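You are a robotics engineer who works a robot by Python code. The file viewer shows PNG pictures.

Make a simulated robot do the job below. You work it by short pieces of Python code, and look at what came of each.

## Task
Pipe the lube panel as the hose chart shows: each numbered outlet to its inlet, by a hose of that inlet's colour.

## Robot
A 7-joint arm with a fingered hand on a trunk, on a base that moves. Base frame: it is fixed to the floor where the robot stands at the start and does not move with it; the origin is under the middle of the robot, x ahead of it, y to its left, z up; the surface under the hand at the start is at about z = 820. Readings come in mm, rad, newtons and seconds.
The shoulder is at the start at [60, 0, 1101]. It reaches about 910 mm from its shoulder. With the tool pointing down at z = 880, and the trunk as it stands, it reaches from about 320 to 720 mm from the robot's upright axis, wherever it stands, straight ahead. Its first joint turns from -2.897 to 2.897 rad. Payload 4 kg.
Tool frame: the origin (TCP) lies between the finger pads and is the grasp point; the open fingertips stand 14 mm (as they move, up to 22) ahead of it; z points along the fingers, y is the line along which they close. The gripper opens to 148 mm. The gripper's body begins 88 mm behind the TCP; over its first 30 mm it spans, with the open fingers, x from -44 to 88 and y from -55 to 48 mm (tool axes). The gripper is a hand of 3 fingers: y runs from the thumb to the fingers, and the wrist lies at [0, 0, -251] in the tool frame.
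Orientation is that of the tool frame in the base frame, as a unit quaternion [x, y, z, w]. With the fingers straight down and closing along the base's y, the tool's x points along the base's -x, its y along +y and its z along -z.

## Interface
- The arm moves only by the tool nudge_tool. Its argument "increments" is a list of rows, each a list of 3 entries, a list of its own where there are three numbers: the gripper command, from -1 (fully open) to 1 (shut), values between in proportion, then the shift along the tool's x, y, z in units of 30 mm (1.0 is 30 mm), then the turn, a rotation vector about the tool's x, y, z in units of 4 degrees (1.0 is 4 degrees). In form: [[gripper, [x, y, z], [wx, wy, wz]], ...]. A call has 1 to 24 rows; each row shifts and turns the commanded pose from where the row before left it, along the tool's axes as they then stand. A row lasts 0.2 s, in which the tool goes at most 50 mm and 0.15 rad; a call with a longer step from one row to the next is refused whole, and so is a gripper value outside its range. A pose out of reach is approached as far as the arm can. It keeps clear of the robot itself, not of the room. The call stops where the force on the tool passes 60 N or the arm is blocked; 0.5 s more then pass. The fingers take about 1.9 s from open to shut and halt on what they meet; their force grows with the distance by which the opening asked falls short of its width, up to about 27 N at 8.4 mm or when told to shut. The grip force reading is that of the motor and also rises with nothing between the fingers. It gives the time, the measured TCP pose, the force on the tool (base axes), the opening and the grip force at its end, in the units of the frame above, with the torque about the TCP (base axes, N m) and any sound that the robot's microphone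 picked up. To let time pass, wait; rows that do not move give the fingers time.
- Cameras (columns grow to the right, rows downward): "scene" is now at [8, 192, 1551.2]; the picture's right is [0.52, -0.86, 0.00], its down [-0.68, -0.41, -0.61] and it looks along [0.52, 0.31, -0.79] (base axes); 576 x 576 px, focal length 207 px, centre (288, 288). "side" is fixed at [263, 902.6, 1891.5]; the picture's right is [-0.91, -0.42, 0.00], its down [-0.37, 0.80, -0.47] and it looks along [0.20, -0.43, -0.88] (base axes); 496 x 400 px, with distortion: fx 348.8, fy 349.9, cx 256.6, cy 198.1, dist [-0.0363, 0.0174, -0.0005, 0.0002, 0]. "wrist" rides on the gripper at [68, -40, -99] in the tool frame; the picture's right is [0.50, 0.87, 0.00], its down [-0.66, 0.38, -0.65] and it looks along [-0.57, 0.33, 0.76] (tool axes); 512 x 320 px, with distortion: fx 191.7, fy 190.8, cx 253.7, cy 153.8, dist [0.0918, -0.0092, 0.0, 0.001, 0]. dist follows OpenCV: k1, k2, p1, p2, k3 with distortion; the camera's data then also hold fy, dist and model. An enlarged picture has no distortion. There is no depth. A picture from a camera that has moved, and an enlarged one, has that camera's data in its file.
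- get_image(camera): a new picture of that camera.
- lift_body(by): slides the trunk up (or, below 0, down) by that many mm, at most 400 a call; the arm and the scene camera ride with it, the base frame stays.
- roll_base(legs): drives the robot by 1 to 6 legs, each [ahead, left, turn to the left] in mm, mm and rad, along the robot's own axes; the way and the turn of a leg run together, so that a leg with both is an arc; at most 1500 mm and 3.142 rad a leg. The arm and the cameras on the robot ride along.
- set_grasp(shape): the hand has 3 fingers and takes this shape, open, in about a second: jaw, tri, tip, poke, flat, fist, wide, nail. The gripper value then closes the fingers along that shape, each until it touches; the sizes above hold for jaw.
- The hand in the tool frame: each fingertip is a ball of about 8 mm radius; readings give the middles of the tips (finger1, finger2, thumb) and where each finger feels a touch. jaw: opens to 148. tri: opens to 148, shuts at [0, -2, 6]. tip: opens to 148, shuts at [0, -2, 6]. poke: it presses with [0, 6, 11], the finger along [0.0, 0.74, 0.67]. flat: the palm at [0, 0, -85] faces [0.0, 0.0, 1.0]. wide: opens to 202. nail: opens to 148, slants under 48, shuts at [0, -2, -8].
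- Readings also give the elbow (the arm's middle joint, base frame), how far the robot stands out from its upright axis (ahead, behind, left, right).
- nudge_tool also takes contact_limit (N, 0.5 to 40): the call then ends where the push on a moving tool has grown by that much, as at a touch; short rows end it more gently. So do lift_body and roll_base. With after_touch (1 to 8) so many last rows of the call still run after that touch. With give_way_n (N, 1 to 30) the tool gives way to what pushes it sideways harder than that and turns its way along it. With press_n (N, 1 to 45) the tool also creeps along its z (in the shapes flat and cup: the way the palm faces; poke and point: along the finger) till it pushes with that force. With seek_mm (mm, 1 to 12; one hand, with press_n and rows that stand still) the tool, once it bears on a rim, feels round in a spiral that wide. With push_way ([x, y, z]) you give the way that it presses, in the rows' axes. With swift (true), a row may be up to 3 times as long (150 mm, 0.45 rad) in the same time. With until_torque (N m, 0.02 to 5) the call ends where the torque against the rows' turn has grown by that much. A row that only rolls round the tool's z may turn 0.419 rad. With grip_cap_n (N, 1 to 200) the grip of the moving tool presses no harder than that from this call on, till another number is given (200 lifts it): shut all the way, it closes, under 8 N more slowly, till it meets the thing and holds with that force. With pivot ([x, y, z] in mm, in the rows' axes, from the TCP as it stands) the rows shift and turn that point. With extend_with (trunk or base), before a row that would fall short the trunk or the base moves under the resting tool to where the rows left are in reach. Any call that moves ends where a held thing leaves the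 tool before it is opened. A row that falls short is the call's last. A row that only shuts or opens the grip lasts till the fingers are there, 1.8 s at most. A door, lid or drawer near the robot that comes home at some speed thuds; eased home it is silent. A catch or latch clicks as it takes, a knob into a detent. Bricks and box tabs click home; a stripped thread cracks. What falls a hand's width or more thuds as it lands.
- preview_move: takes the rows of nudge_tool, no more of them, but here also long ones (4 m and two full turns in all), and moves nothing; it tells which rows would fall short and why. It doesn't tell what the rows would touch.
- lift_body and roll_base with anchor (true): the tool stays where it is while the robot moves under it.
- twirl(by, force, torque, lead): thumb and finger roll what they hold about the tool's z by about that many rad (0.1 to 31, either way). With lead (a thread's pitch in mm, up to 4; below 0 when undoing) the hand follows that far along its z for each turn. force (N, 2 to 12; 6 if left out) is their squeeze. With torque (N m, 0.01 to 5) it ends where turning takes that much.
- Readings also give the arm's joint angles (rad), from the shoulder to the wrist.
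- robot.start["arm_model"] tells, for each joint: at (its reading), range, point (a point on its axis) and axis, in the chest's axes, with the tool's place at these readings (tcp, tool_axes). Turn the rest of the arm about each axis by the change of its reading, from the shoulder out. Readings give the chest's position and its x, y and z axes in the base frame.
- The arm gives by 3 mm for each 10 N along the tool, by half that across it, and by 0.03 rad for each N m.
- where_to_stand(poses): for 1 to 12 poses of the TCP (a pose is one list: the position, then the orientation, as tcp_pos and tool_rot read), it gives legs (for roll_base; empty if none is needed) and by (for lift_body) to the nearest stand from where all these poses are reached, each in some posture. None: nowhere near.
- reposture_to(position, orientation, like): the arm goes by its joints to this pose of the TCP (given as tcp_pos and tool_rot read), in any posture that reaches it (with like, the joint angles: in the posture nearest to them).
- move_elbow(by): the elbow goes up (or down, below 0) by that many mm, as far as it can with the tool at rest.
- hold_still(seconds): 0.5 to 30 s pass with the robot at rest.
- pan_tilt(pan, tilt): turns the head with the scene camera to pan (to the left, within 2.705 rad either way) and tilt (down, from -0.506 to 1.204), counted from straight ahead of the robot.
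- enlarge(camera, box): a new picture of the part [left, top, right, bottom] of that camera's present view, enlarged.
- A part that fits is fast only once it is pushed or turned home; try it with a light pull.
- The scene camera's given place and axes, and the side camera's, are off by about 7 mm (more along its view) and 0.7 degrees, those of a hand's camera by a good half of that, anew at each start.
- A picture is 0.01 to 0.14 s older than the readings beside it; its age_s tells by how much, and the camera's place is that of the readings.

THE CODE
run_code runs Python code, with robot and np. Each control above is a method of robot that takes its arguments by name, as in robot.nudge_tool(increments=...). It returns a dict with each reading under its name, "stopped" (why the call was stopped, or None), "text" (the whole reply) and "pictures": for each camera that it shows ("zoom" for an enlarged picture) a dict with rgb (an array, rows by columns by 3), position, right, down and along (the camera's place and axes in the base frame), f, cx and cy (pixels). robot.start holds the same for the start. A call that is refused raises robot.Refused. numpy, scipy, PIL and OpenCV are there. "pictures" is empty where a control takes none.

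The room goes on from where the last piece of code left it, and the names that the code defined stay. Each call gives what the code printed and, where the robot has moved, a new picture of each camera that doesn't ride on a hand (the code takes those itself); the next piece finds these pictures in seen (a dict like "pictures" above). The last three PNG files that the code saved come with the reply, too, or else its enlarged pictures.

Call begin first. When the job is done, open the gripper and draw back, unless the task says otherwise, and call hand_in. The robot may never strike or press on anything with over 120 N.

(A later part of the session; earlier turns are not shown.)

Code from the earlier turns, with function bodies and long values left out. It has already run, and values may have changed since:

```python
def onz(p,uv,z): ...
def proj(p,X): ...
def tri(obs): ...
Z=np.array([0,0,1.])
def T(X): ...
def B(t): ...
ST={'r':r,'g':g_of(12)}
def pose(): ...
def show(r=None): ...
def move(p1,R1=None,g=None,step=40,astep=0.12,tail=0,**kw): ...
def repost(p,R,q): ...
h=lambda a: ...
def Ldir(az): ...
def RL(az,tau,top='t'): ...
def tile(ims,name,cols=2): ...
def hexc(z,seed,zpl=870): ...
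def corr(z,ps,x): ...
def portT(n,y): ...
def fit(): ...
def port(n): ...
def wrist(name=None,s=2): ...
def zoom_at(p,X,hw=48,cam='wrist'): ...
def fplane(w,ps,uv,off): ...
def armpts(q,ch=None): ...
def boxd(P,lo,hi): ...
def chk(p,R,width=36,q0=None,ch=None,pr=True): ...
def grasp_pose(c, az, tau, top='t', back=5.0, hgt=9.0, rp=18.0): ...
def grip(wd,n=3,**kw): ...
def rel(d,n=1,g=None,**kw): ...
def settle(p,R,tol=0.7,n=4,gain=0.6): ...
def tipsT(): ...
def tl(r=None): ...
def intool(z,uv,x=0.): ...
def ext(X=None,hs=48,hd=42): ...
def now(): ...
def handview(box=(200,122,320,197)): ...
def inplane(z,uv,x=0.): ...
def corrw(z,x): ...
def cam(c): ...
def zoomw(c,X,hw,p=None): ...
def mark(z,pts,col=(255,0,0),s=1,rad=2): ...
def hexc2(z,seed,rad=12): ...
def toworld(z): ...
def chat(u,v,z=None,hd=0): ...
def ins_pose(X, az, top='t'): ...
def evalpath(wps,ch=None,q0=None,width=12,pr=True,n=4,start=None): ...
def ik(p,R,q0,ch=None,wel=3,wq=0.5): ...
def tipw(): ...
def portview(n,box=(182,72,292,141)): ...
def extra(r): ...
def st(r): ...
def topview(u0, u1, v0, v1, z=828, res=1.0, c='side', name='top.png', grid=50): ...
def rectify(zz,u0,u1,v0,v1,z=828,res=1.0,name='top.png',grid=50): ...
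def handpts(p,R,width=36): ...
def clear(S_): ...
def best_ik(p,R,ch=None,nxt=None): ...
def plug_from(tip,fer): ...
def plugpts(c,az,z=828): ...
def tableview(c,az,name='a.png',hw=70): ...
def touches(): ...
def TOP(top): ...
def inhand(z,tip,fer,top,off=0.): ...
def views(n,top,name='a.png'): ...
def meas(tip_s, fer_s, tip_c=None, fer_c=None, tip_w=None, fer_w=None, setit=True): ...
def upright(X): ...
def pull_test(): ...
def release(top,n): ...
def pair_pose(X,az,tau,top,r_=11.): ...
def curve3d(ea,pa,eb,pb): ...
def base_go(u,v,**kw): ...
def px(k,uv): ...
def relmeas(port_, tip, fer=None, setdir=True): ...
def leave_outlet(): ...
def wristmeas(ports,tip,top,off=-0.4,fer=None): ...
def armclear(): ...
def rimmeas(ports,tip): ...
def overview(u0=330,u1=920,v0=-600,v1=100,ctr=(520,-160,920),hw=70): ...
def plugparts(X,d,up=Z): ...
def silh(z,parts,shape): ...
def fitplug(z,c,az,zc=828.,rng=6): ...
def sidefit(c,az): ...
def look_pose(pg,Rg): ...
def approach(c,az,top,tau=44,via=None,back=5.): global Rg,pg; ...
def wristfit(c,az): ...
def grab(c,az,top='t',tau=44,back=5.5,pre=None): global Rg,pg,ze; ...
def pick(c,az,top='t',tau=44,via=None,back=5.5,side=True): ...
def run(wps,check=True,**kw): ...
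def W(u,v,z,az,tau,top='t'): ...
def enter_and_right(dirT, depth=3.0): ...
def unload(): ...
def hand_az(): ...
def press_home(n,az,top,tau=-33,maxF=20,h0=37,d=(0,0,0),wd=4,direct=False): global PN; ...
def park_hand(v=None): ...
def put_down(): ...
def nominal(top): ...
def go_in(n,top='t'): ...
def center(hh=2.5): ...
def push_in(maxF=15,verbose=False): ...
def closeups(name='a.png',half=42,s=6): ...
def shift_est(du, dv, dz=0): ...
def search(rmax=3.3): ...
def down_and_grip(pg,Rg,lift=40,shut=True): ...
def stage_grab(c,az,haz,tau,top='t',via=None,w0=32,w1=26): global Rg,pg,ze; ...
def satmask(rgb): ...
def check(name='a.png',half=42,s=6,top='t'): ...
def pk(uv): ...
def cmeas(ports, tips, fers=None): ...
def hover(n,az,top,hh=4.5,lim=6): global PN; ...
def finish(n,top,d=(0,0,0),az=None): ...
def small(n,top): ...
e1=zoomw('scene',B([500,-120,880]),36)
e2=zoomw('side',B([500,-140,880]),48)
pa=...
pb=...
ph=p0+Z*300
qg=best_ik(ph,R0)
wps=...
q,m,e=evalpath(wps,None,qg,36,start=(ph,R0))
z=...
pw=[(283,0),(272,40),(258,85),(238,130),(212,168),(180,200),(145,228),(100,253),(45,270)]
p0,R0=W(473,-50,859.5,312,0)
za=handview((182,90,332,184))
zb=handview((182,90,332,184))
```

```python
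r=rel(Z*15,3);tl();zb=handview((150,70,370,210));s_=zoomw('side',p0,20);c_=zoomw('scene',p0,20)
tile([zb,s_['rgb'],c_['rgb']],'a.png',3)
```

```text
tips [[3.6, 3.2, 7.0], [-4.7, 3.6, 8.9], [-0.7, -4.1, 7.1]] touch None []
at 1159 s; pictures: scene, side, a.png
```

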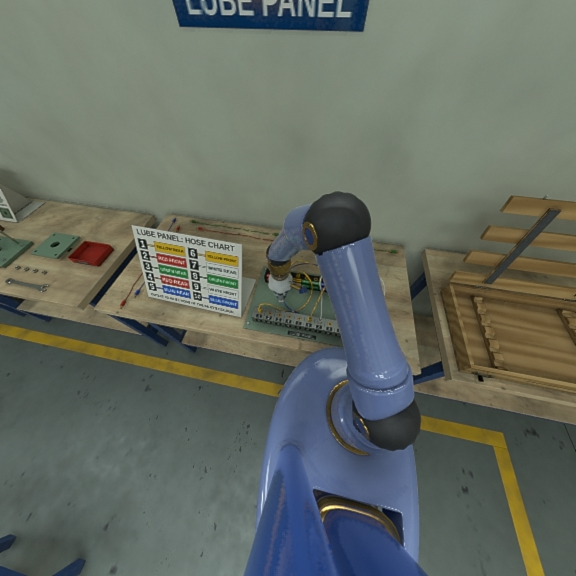

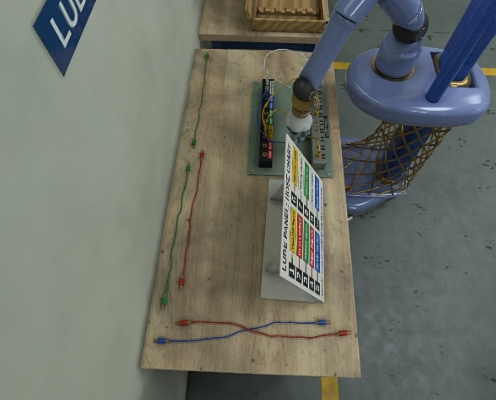

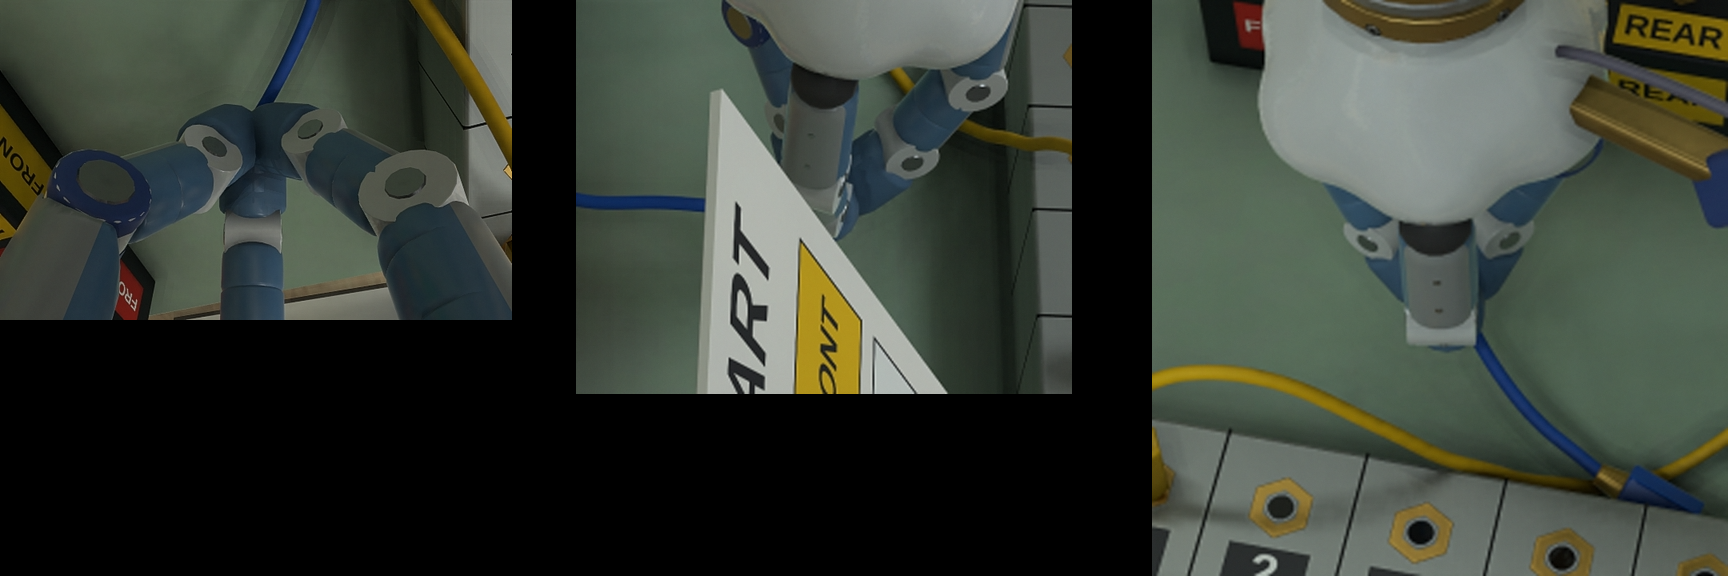

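```python
run([W(485,-45,925,305,0),W(510,-25,975,275,0),W(560,-15,985,235,0)],step=15);tl()
zb=wrist();s_=zoomw('side',pose()[0],45);c_=zoomw('scene',pose()[0],40)
tile([zb,s_['rgb'],c_['rgb']],'a.png',3)
```

```text
t 1164.1 T [559.31 -14.55 986.1 ] F(T) [-0.03  0.98  0.  ] w 0.1 ff 9.2 stop None q [-0.777, 0.735, -0.244, 1.41, 0.19, 1.023, -0.471]
  tips [[4.6, 2.8, 7.1], [-4.5, 3.6, 6.3], [0.1, -4.4, 6.7]] touch None []
at 1165 s; pictures: scene, side, a.png
```

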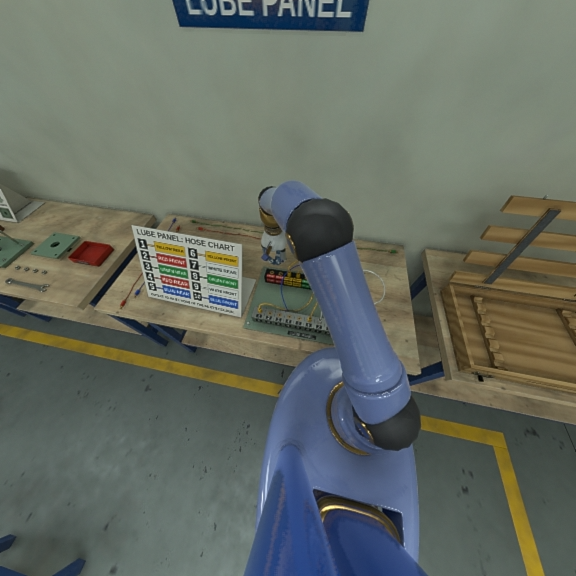

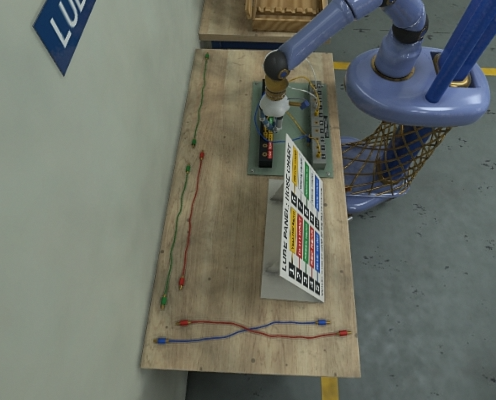

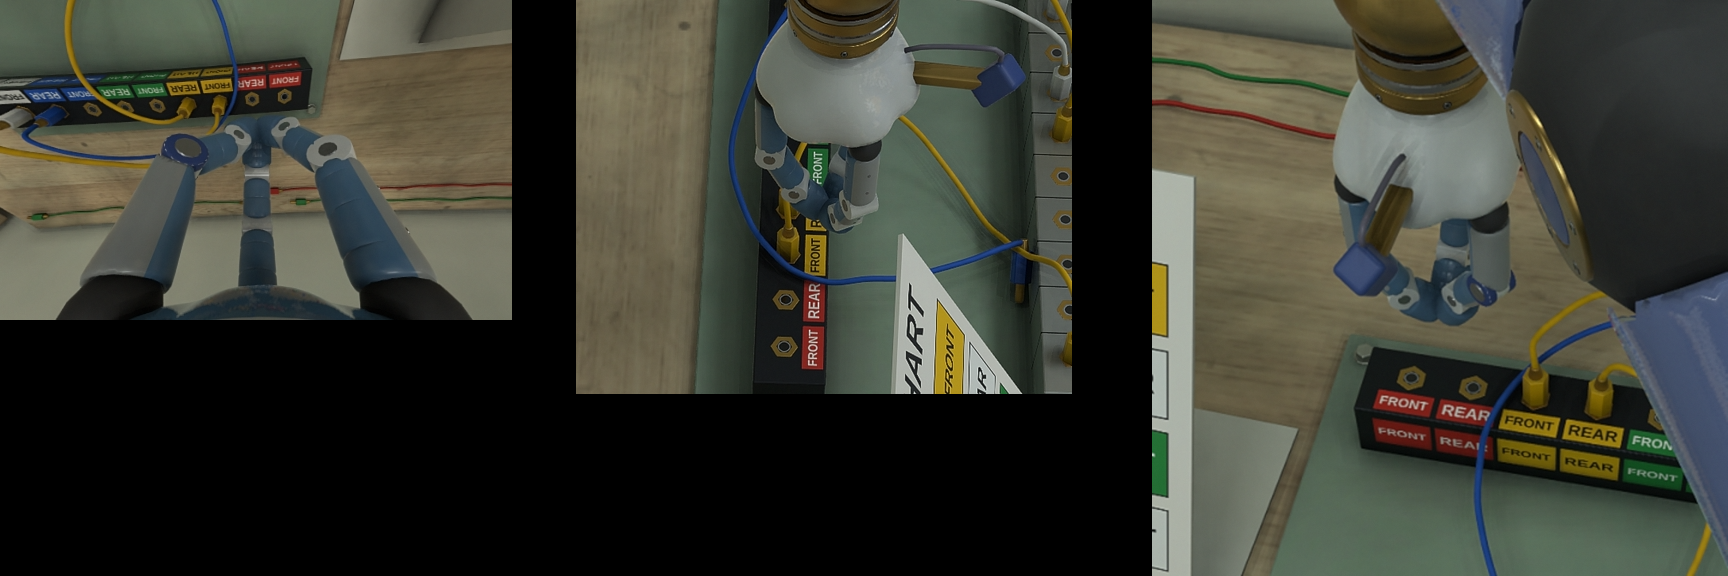

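```python
print(ST['r']['text'][-200:])
grip(20,1,grip_cap_n=200)
move(B([560,-60,1120]),RL(235,0),step=30);park_hand(-430);now()
e1=zoomw('scene',B([490,-70,870]),28);e2=zoomw('side',B([490,-80,870]),36)
tile([e1,e2['rgb']],'a.png')
```

```text
ands out: [556.0, 350.0, 367.0, 320.0]
chest position: [179.7, -282.0, 1150.0]
chest axes: [[0.9244, 0.3815, -0.0002], [-0.3815, 0.9244, -0.0002], [0.0001, 0.0003, 1.0]]
head pan, tilt: [0.201, 1.002]
at 1172 s; pictures: scene, side, a.png
```

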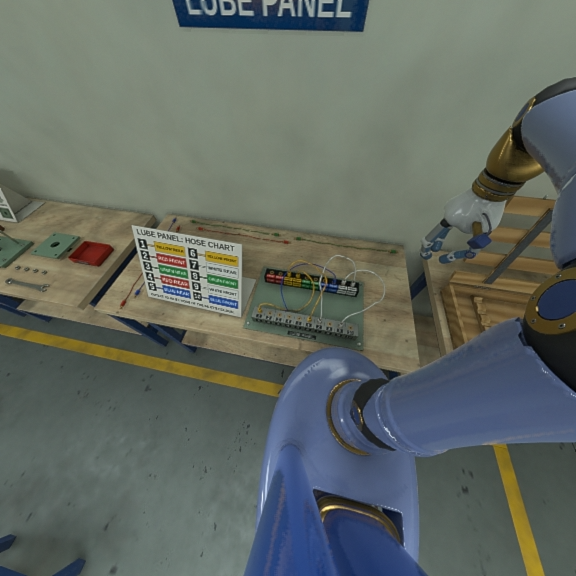

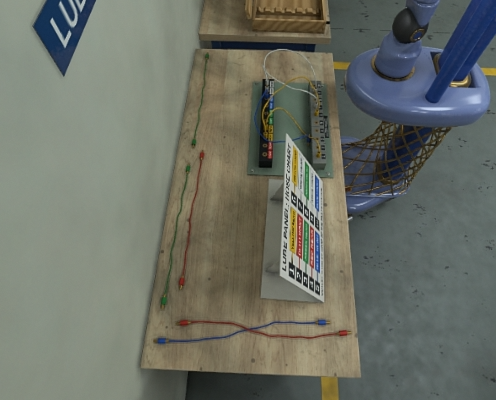

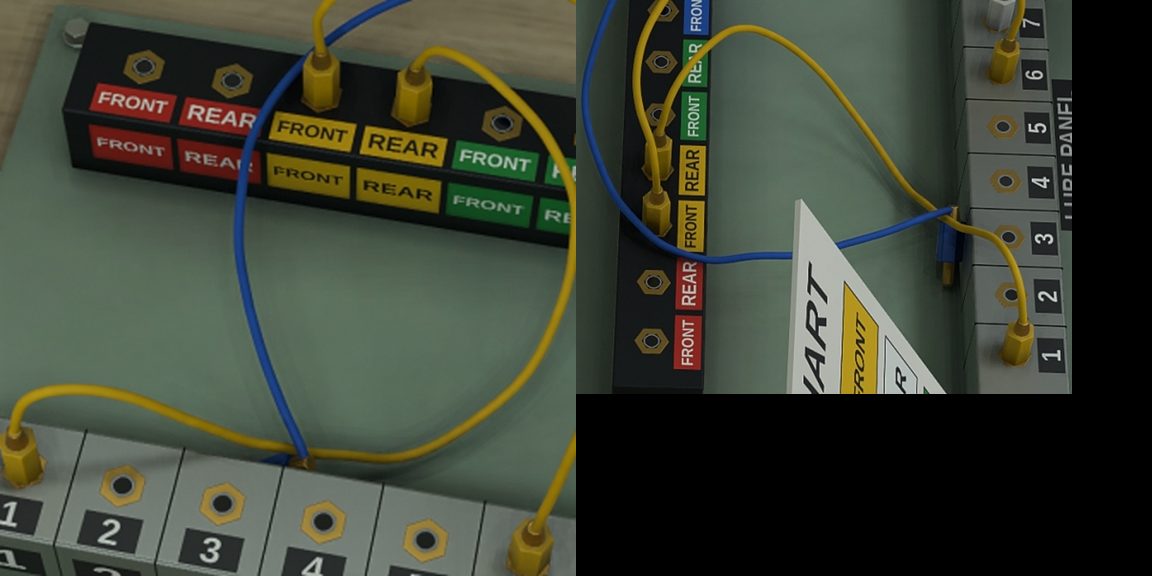

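```python
pa=[(306,458),(290,425),(270,380),(253,330),(242,280),(238,230),(243,170),(262,115),(295,65),(345,25),(400,0)]
pb=[(377,209),(345,218),(305,233),(262,246),(240,252),(215,256),(170,257),(135,261),(100,254),(65,232),(35,195),(17,150),(9,100),(14,50),(35,0)]
curve3d(e1,pa,e2,pb)
print(T(onz(e2,(372,287),834)),T(onz(e2,(379,208),838)))
print('yellow')
curve3d(e1,[(470,425),(420,452),(370,457),(310,453),(250,441),(190,418),(130,395),(70,388)],e2,[(245,62),(290,130),(335,190),(370,217),(395,230),(420,238),(440,270),(447,310)])
```

```text
(306, 458) [[426.0, -87.0, 858.0]]
(290, 425) [[434.0, -78.0, 865.0]]
(270, 380) [[450.0, -68.0, 869.0]]
(253, 330) [[468.0, -57.0, 873.0]]
(242, 280) [[490.0, -48.0, 872.0]]
(238, 230) [[511.0, -41.0, 874.0]]
(243, 170) [[539.0, -37.0, 875.0]]
(262, 115) [[568.0, -39.0, 874.0]]
(295, 65) [[591.0, -48.0, 881.0]]
(345, 25) [[609.0, -66.0, 891.0]]
(400, 0) [[619.0, -87.0, 900.0]]
[421.01 -53.51 834.  ] [ 416.41 -105.12  838.  ]
yellow
(470, 425) [[460.0, -146.0, 842.0]]
(420, 452) [[447.0, -128.0, 837.0]]
(370, 457) [[438.0, -109.0, 843.0]]
(310, 453) [[428.0, -88.0, 857.0]]
(250, 441) [[420.0, -66.0, 874.0]]
(190, 418) [[415.0, -45.0, 895.0]]
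(130, 395) [[409.0, -26.0, 916.0]]
(70, 388) [[403.0, -6.0, 925.0]]
at 1172 s; pictures: none, as the robot has not moved
```

```python
p0,R0=W(485,-49,866,293,0)
ph=p0+Z*300;qg=best_ik(ph,R0);evalpath([(p0+Z*100,R0),(p0,R0)],None,qg,36,start=(ph,R0))
grip(38,1);repost(ph,R0,qg);move(p0+Z*100,R0,step=25);move(p0+Z*30,R0,step=12);r=move(p0,R0,step=6,contact_limit=4);print(settle(p0,R0,tol=.8))
za=handview((182,90,332,184))
grip(20,2);r=grip(None,3,grip_cap_n=8);r=grip(None,3);show();tl();zb=handview((182,90,332,184))
run([W(470,-57,905,297,0)],step=8);zc=handview((150,70,370,210));s_=zoomw('side',B([450,-70,870]),22);c_=zoomw('scene',B([450,-70,870]),20)
tile([za,zb,zc,s_['rgb'],c_['rgb'][:400]],'a.png',3)
```

```text
[485. -49. 966.] [-0.66  0.55 -0.    1.8   0.    0.79 -1.32] m 0.76 e 0.1 {}
[485. -49. 866.] [-0.65  0.76 -0.    1.82  0.    0.57 -1.32] m 0.74 e 0.1 {}
(array([ 0.6, -0.2, -0.5]), np.float64(0.2))
t 1186.2 T [485.51 -49.25 865.4 ] F(T) [0.  0.  0.5] w 0.0 ff 8.3 stop None q [-0.634, 0.756, 0.026, 1.82, -0.04, 0.565, -1.288]
  tips [[5.5, 5.0, 7.2], [-5.8, 3.8, 6.8], [0.2, -5.5, 7.6]] touch None []
t 1188.1 T [470.37 -58.89 906.5 ] F(T) [-0.61  0.36 -0.5 ] w 0.0 ff 8.1 stop None q [-0.628, 0.634, 0.037, 1.89, -0.035, 0.621, -1.356]
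at 1188 s; pictures: scene, side, a.png
```

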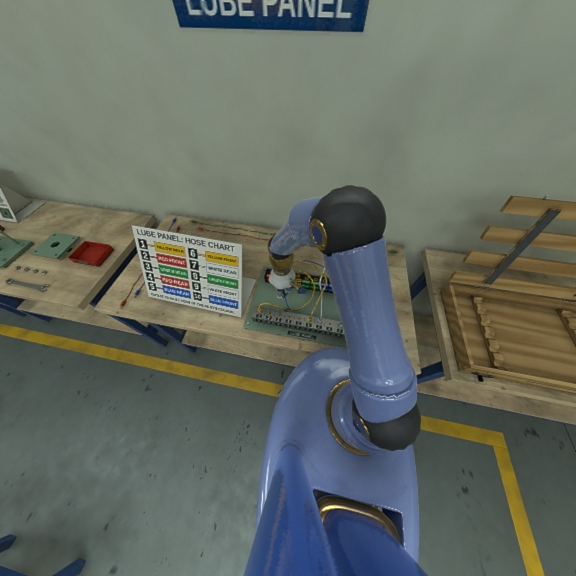

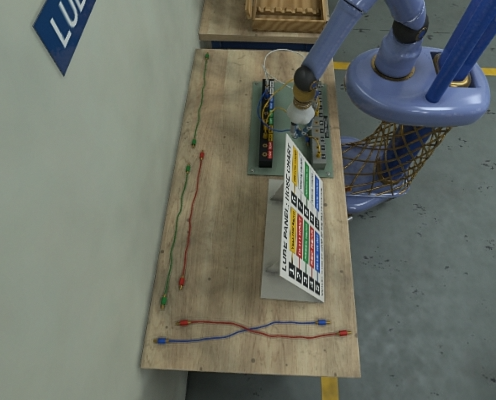

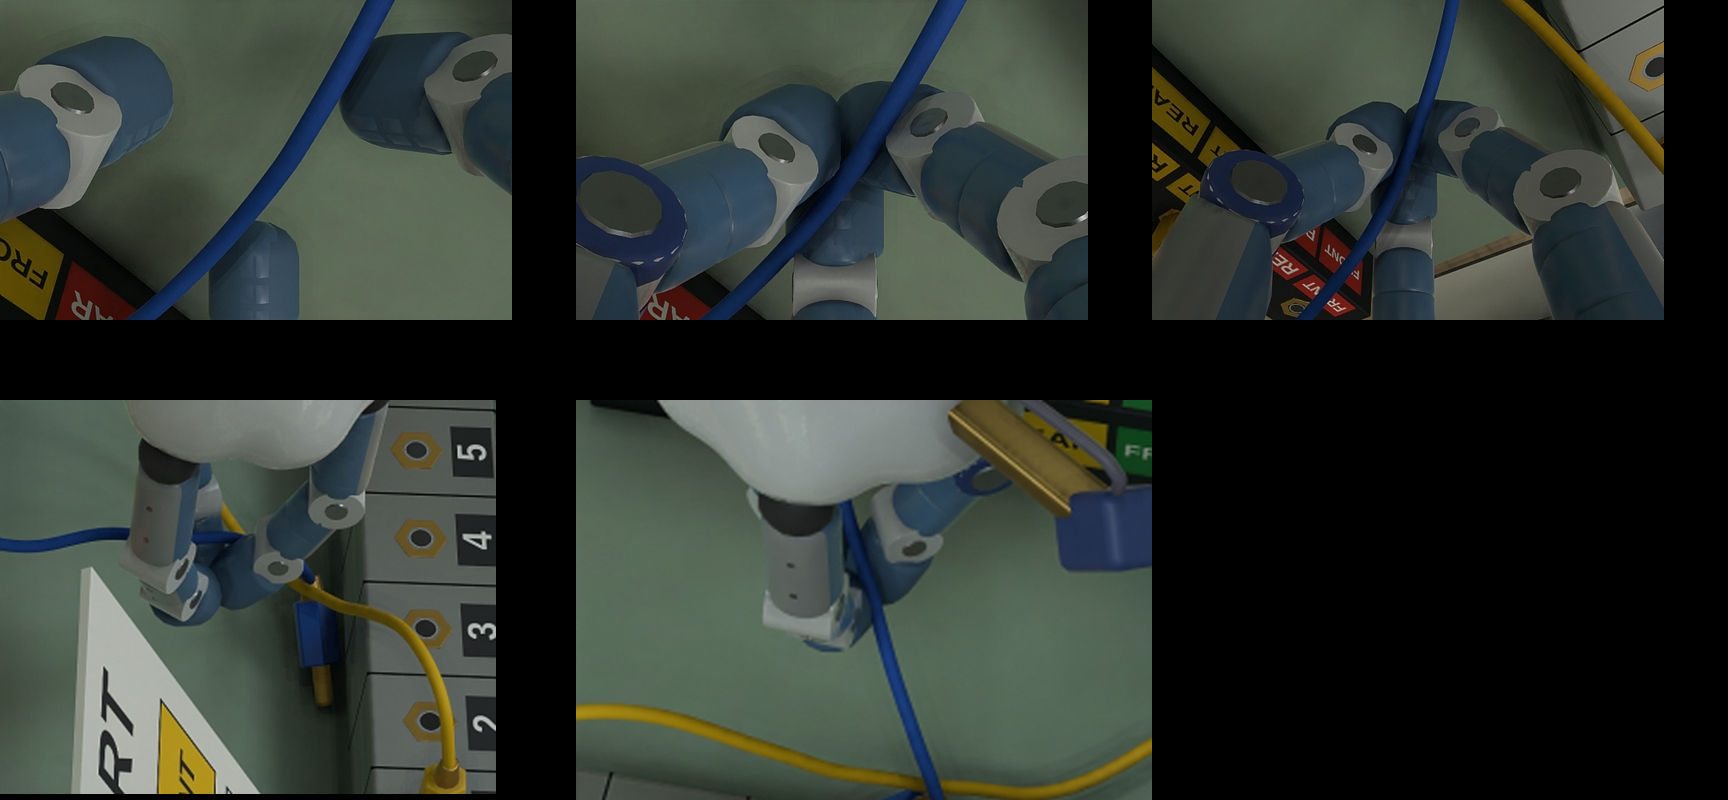

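```python
run([W(448,-75,935,300,0),W(440,-82,965,300,0)],step=8);zc=handview((150,10,370,150));s_=zoomw('side',B([440,-75,895]),26);c_=zoomw('scene',B([440,-75,895]),24)
tile([zc,s_['rgb'],c_['rgb']],'a.png',3)
```

```text
t 1191.3 T [436.77 -81.99 964.8 ] F(T) [-0.08 -0.18 -0.9 ] w 0.0 ff 7.8 stop None q [-0.6, 0.424, 0.066, 2.03, -0.042, 0.689, -1.398]
at 1192 s; pictures: scene, side, a.png
```

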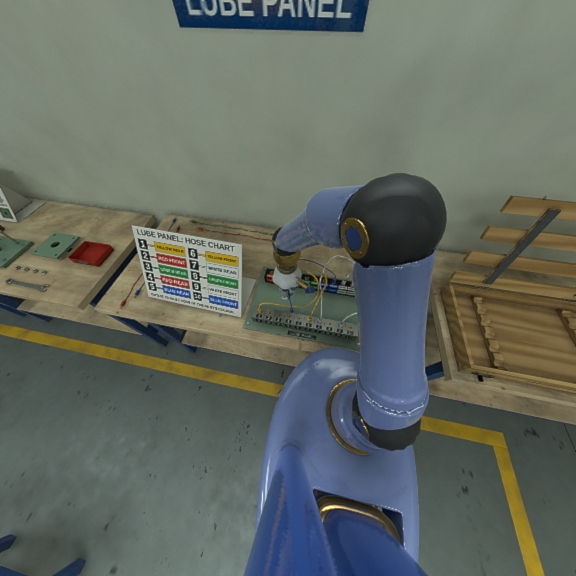

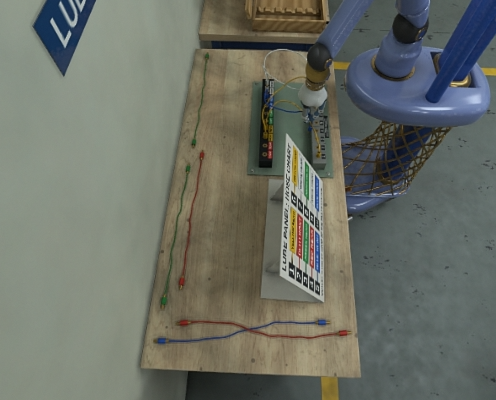

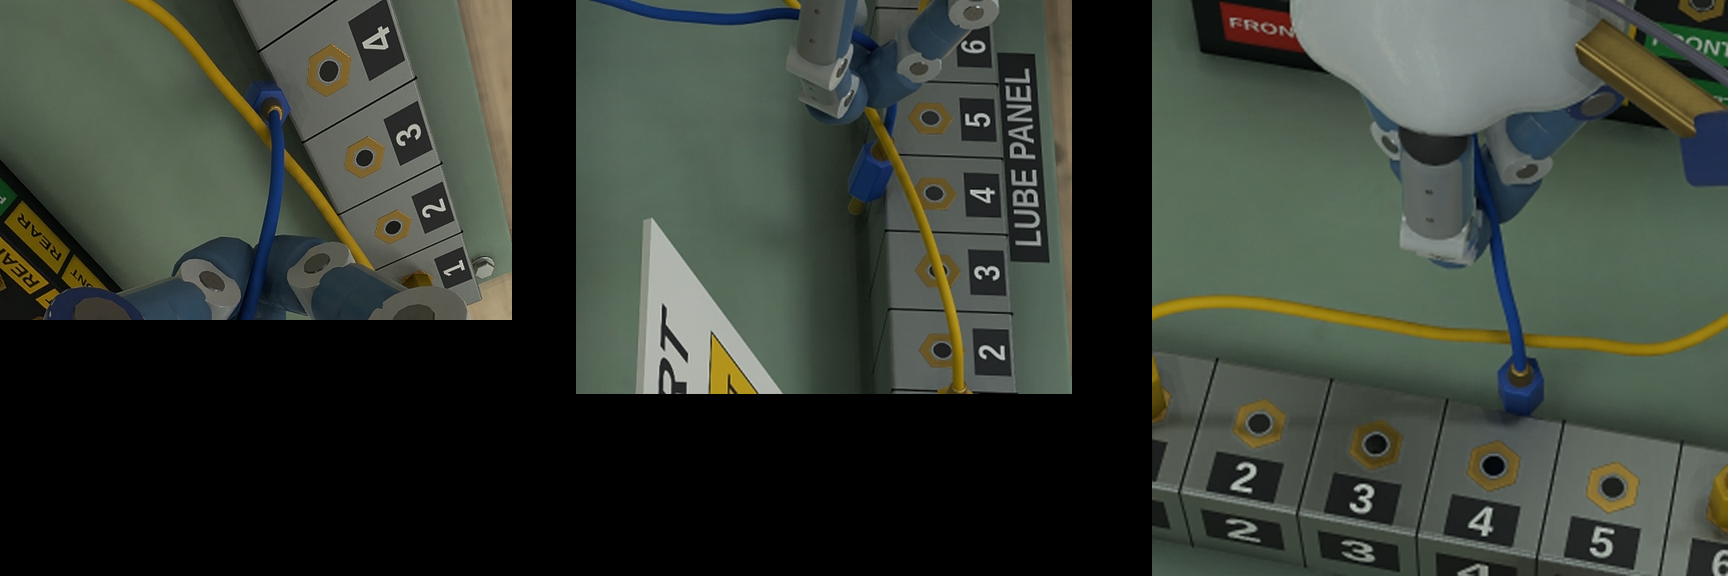

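```python
run([W(440,-84,1035,300,0),W(500,-30,1035,268,0),W(575,-5,1025,225,0)],step=12)
base_go(58,-225,anchor=True)
wps=[W(650,20,1000,185,0),W(703,72,955,162,0)]
evalpath(wps+[W(703,72,925,162,0),W(675,0,865,160,0)],width=0)
run(wps,step=12);now()
zc=handview((150,10,370,150));s_=zoomw('side',B([690,40,880]),40);c_=zoomw('scene',B([690,40,880]),32)
tile([zc,s_['rgb'],c_['rgb']],'a.png',3)
```

```text
t 1197.2 T [ 574.89   -4.11 1027.  ] F(T) [ 0.15  0.37 -0.9 ] w 0.0 ff 8.1 stop None q [-0.728, 0.731, -0.19, 1.274, 0.145, 1.141, -0.262]
base (array([  57.56, -226.36, 1149.1 ]), np.float64(-0.061275865668926746)) None [135.3, -190.6, 0.396]
[ 650.   20. 1000.] [-0.44  0.84 -0.    1.14  0.    1.16  0.35] m 0.85 e 0.2 {}
[703.  72. 955.] [-0.47  1.25 -0.    0.49  0.    1.41  0.79] m 0.45 e 1.2 {}
[703.  72. 925.] [-0.47  1.27 -0.    0.53  0.    1.34  0.78] m 0.47 e 1.1 {}
[675.   0. 865.] [-0.39  1.09 -0.    1.09  0.    0.96  0.73] m 0.70 e 0.6 {}
t 1206.0 T [703.44  68.19 954.6 ] F(T) [-3.68 -7.57 -2.3 ] w 0.0 ff 7.8 stop None q [-0.546, 1.292, -0.36, 0.426, 0.342, 1.459, 0.709]
Traceback (most recent call last):
  File "code133", line 5, in <module>
    run(wps,step=12);now()
    ~~~^^^^^^^^^^^^^
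  File "code69", line 11, in run
    if r['stopped'] or np.linalg.norm(e_[0])>12 or np.linalg.norm(r['ft_force'])>5: show();raise RuntimeError('off path %s'%(e_,))
                                                                                           ^^^^^^^^^^^^^^^^^^^^^^^^^^^^^^^^^^^^^^^
RuntimeError: off path (array([ 0.4, -3.8, -0.4]), np.float64(0.7))
at 1206 s; pictures: scene, side
```

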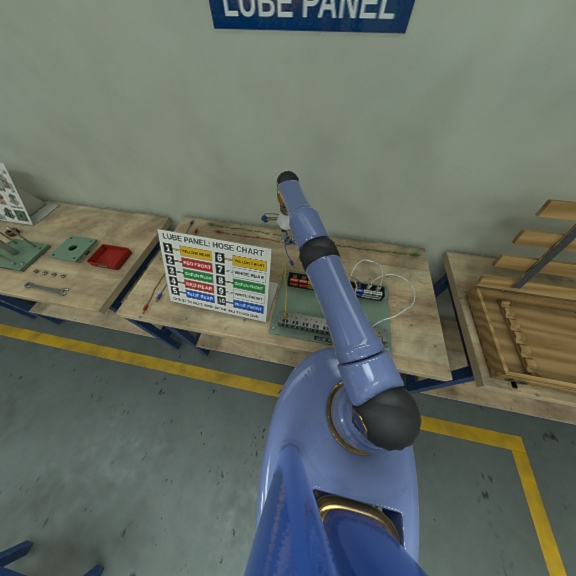

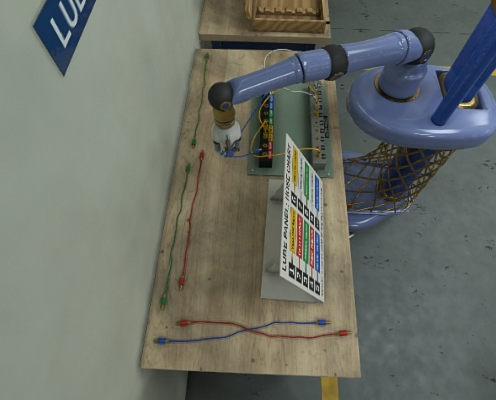

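```python
move(B([670,40,960]),RL(175,0),step=10);now();show()
zc=handview((150,10,370,150));w_=wrist();s_=zoomw('side',B([580,-20,900]),44);c_=zoomw('scene',B([560,20,900]),32)
tile([w_,s_['rgb'],c_['rgb']],'a.png',3)
```

```text
t 1210.0 T [670.32  42.84 959.7 ] F(T) [0.69 0.36 0.4 ] w 0.0 ff 7.4 stop None q [-0.606, 1.011, -0.328, 0.986, 0.304, 1.182, 0.4]
at 1210 s; pictures: scene, side, a.png
```

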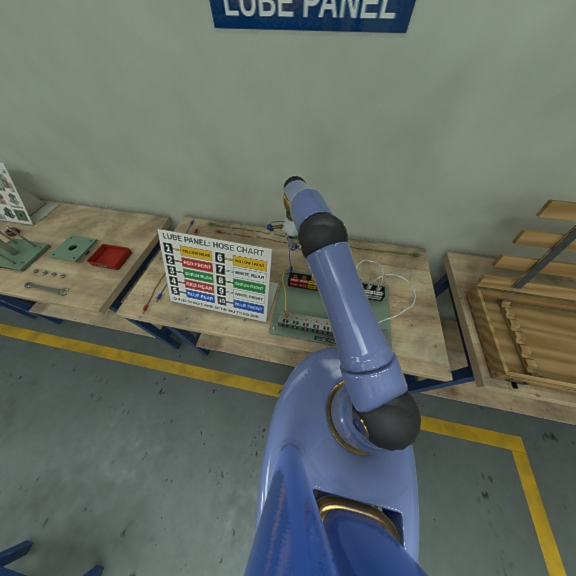

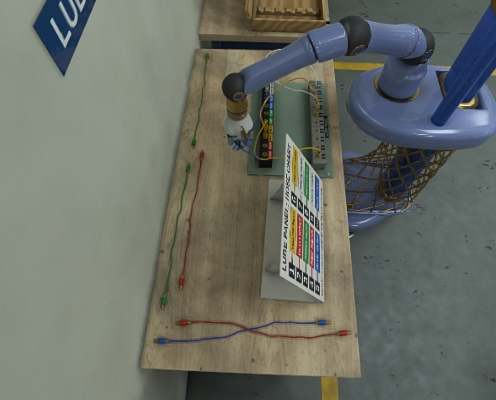

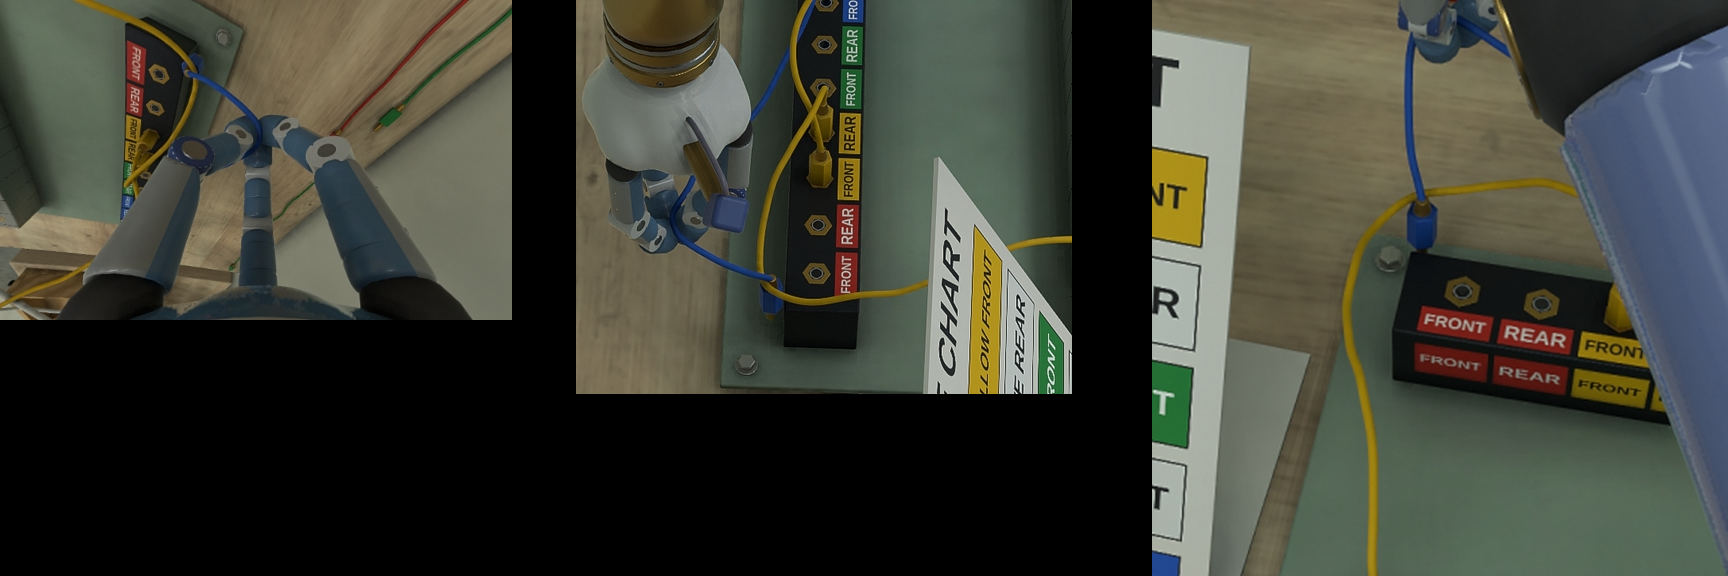

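```python
X,e=tri([(s_,(772-576,280)),(c_,(1421-1152,200))]);print(T(X),e)
za=zoom_at(wrist(),X,24);zb=zoomw('side',X,9);zc=zoomw('scene',X,8)
tile([za,zb['rgb'],zc['rgb']],'a.png',3)
```

```text
[611.33  41.64 900.49] [1.12, 1.12]
at 1210 s; pictures: a.png
```

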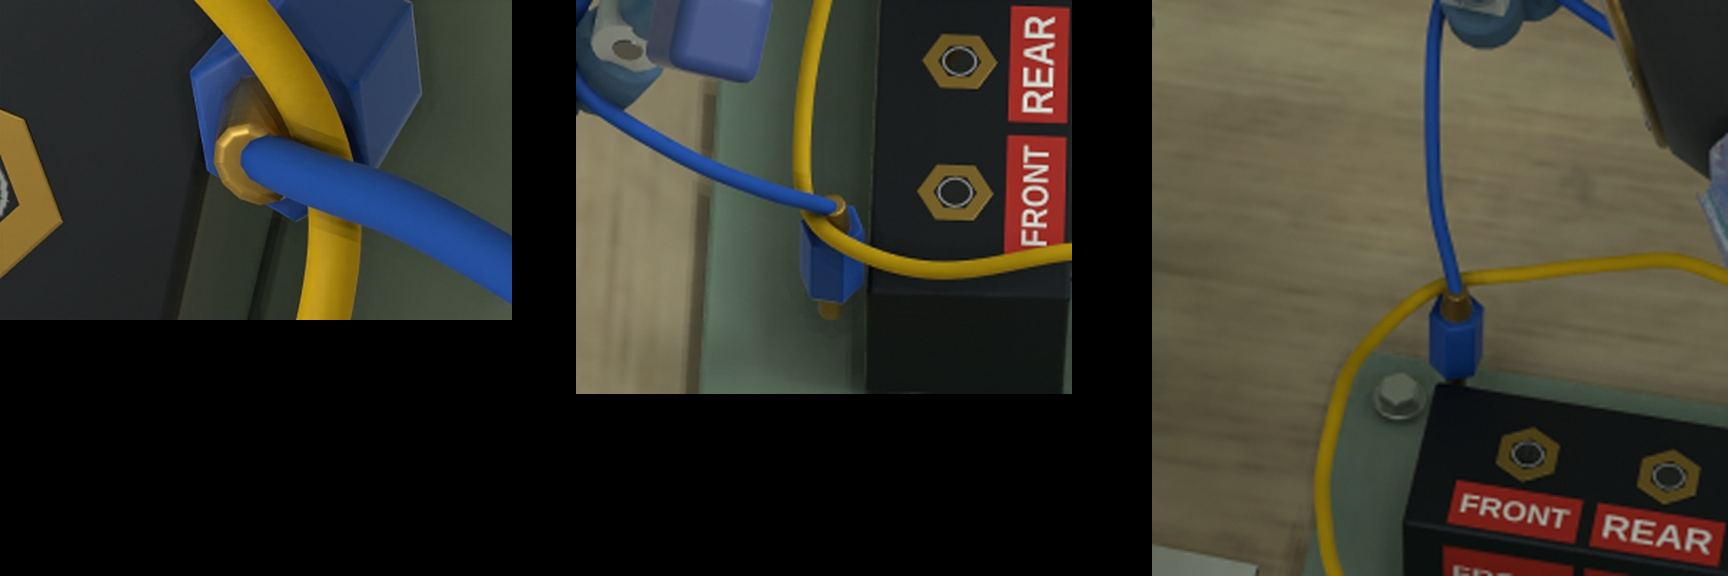

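```python
run([W(630,35,1000,195,0),W(540,10,1005,240,0),W(480,-45,1000,280,0)],step=10);now()
def three(X,hs=44,hc=32,name='a.png'):
    global w_,s_,c_
    w_=wrist();s_=zoomw('side',B(X),hs);c_=zoomw('scene',B(X),hc);tile([w_,s_['rgb'],c_['rgb']],name,3)
three([490,-60,920])
```

```text
t 1216.3 T [480.27 -44.91 999.  ] F(T) [ 0.49 -0.64  0.4 ] w 0.0 ff 8.0 stop None q [-0.447, 0.356, 0.024, 2.002, -0.016, 0.78, -1.258]
at 1218 s; pictures: scene, side, a.png
```

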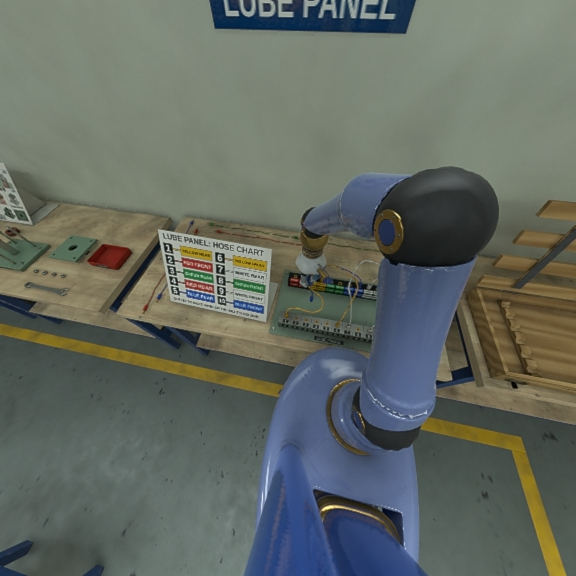

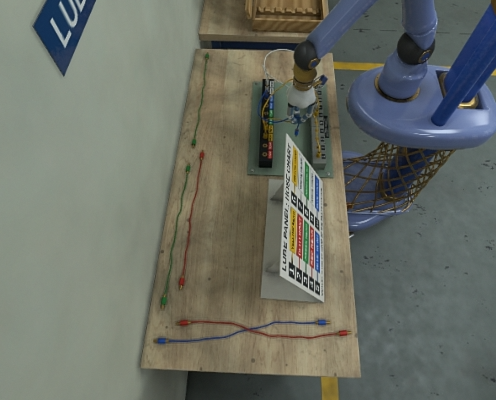

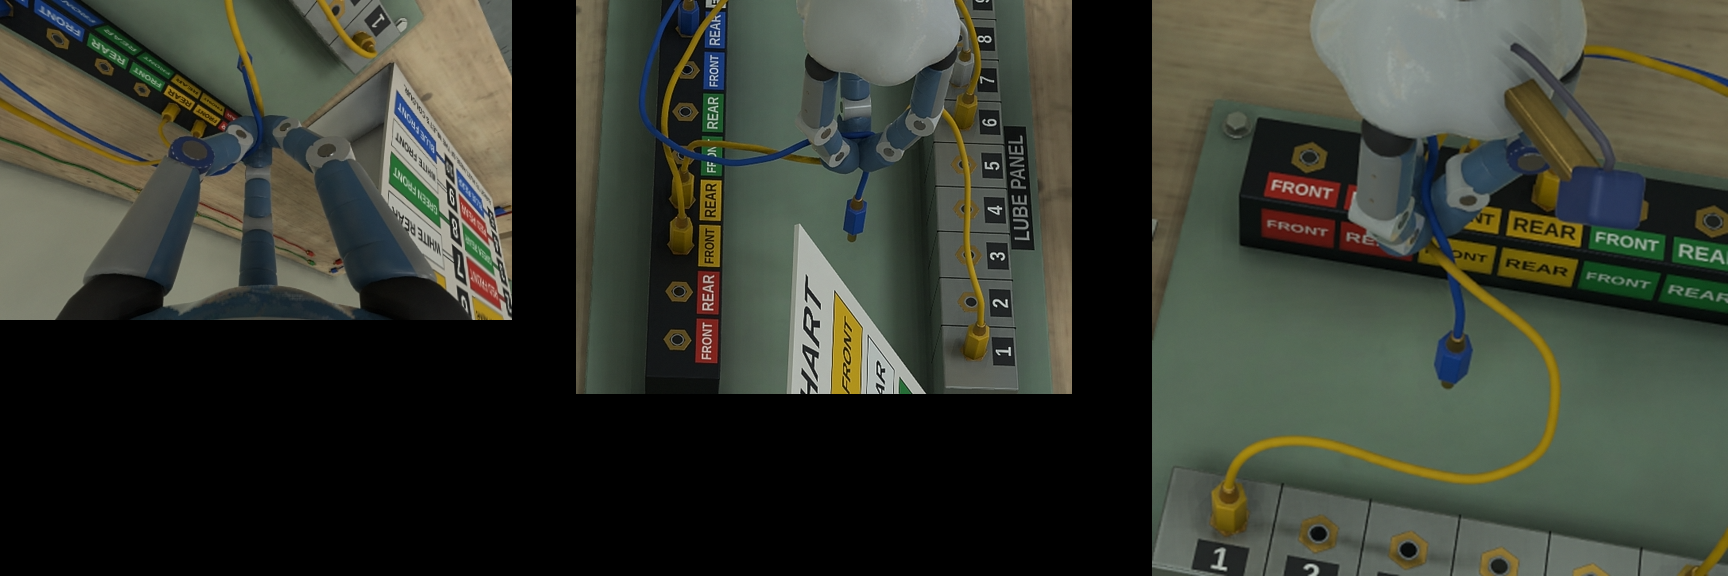

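```python
run([W(462,-100,1025,285,0),W(452,-135,1050,280,0)],step=10);now()
three([470,-120,960],50,36)
```

```text
t 1223.6 T [ 451.91 -134.8  1049.5 ] F(T) [-0.06 -0.41  0.6 ] w 0.0 ff 8.2 stop None q [-0.281, 0.117, -0.016, 2.152, 0.005, 0.874, -1.482]
at 1225 s; pictures: scene, side, a.png
```

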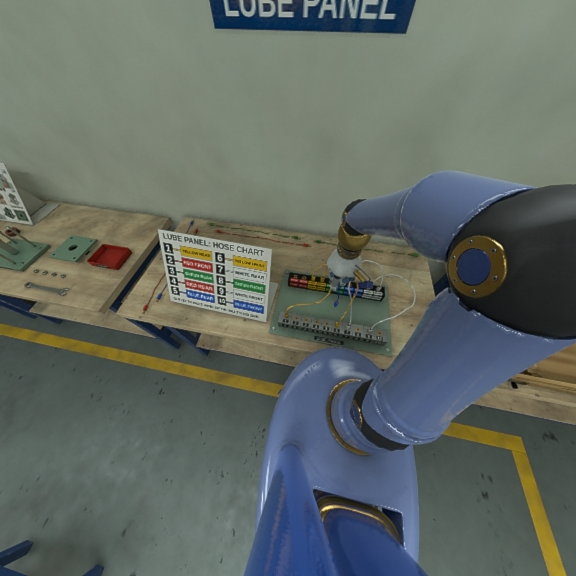

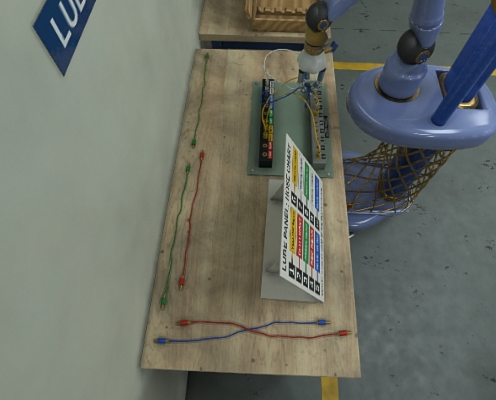

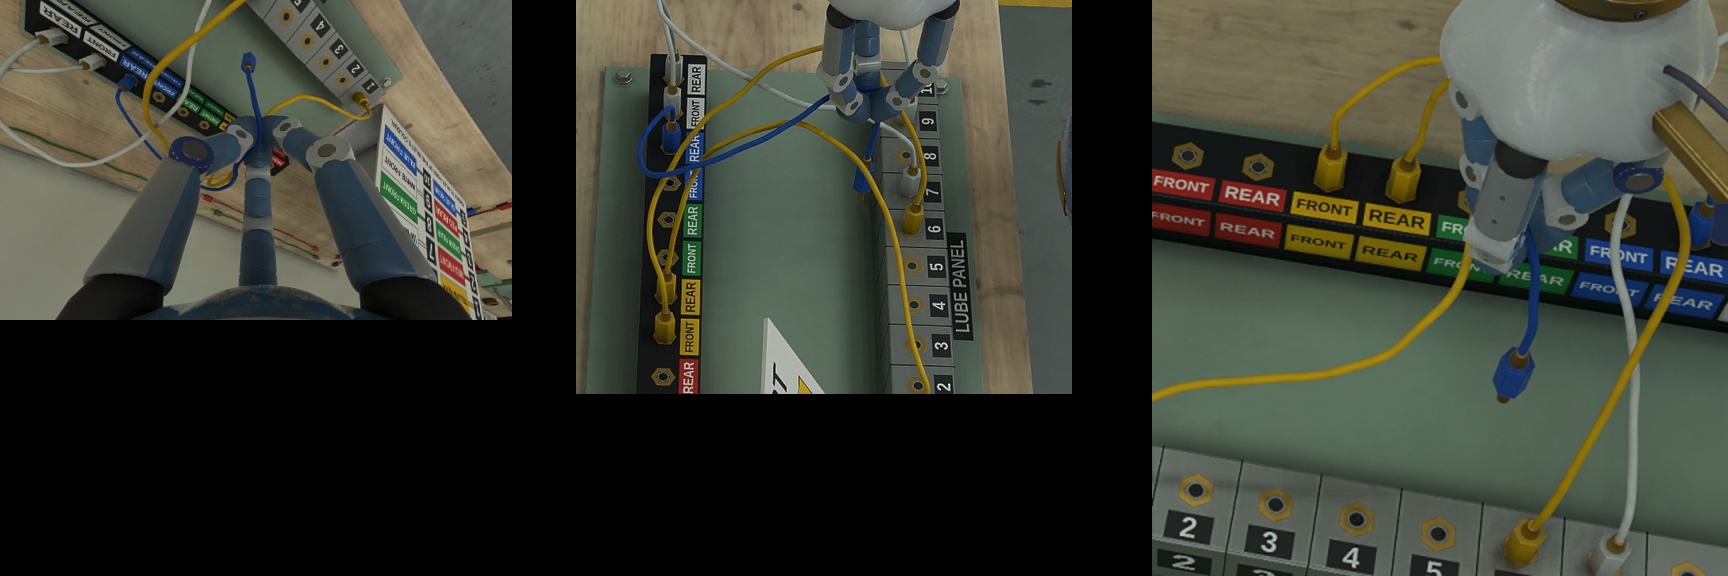

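```python
run([W(455,-138,1100,280,0),W(468,-135,1155,275,0)],step=10);now()
three([470,-120,1030],56,44)
```

```text
t 1228.1 T [ 469.11 -135.1  1156.2 ] F(T) [-0.12  0.48  0.  ] w 0.0 ff 8.3 stop None q [-0.272, 0.031, -0.016, 1.899, -0.003, 1.211, -1.408]
at 1229 s; pictures: scene, side, a.png
```

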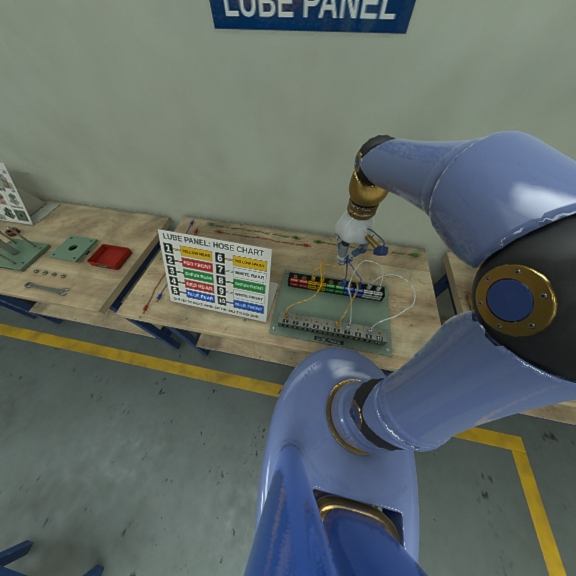

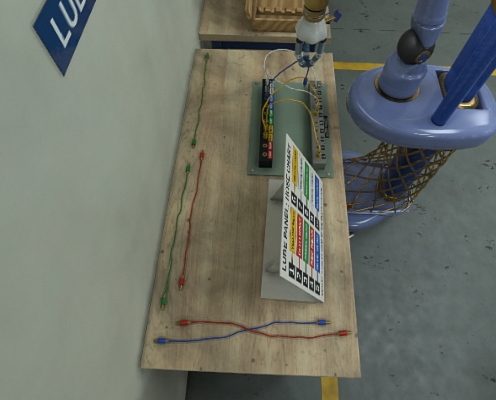

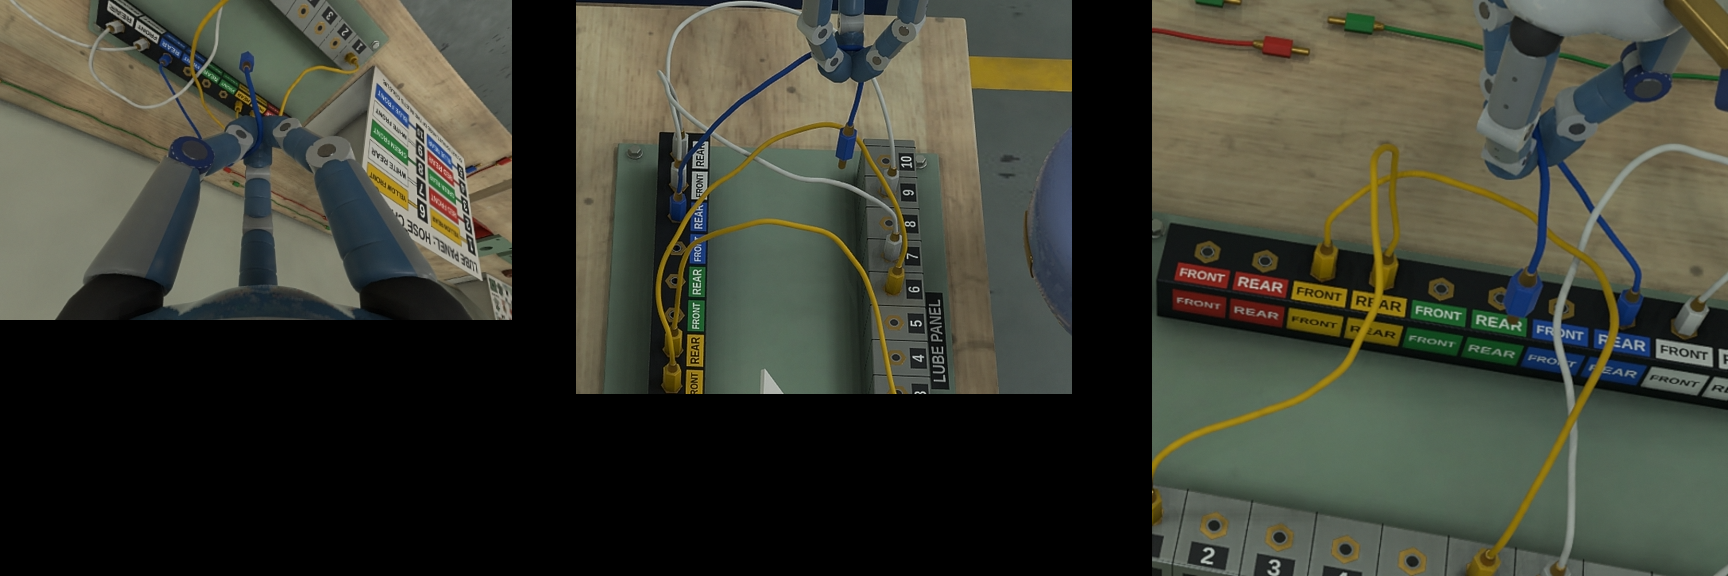

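```python
print('tip',T(tri([(s_,(843-576,166)),(c_,(1513-1152,324))])[0]),'yellow top',T(tri([(s_,(765-576,221)),(c_,(1378-1152,270))])[0]))
wps=[W(560,-150,1180,240,0),W(650,-110,1160,195,0),W(690,-20,1080,170,0),W(698,55,965,162,0)]
evalpath(wps,width=0)
run(wps[:2],step=12);now();three([620,-120,1030],56,44,'b.png')
run(wps[2:],step=12);now();three([690,30,880],44,32)
```

```text
tip [ 456.9  -155.7  1031.29] yellow top [ 506.2   -97.55 1012.12]
[ 560. -150. 1180.] [-0.19  0.27 -0.02  1.52  0.01  1.35 -0.88] m 0.66 e 0.0 {}
[ 650. -110. 1160.] [-0.22  0.6  -0.01  1.08  0.    1.46 -0.05] m 0.54 e 0.1 {}
[ 690.  -20. 1080.] [-0.35  0.88 -0.    0.82  0.    1.44  0.52] m 0.56 e 0.3 {}
[698.  55. 965.] [-0.45  1.14 -0.    0.67  0.    1.33  0.77] m 0.61 e 0.6 {}
t 1233.1 T [ 647.63 -110.45 1158.5 ] F(T) [ 0.63 -0.04 -0.4 ] w 0.0 ff 7.5 stop None q [-0.358, 0.606, -0.253, 1.086, 0.143, 1.475, -0.126]
t 1242.4 T [697.28  54.62 965.3 ] F(T) [ 0.04  0.09 -0.5 ] w 0.0 ff 8.1 stop None q [-0.545, 1.15, -0.279, 0.674, 0.26, 1.339, 0.677]
at 1244 s; pictures: scene, side, b.png, a.png
```

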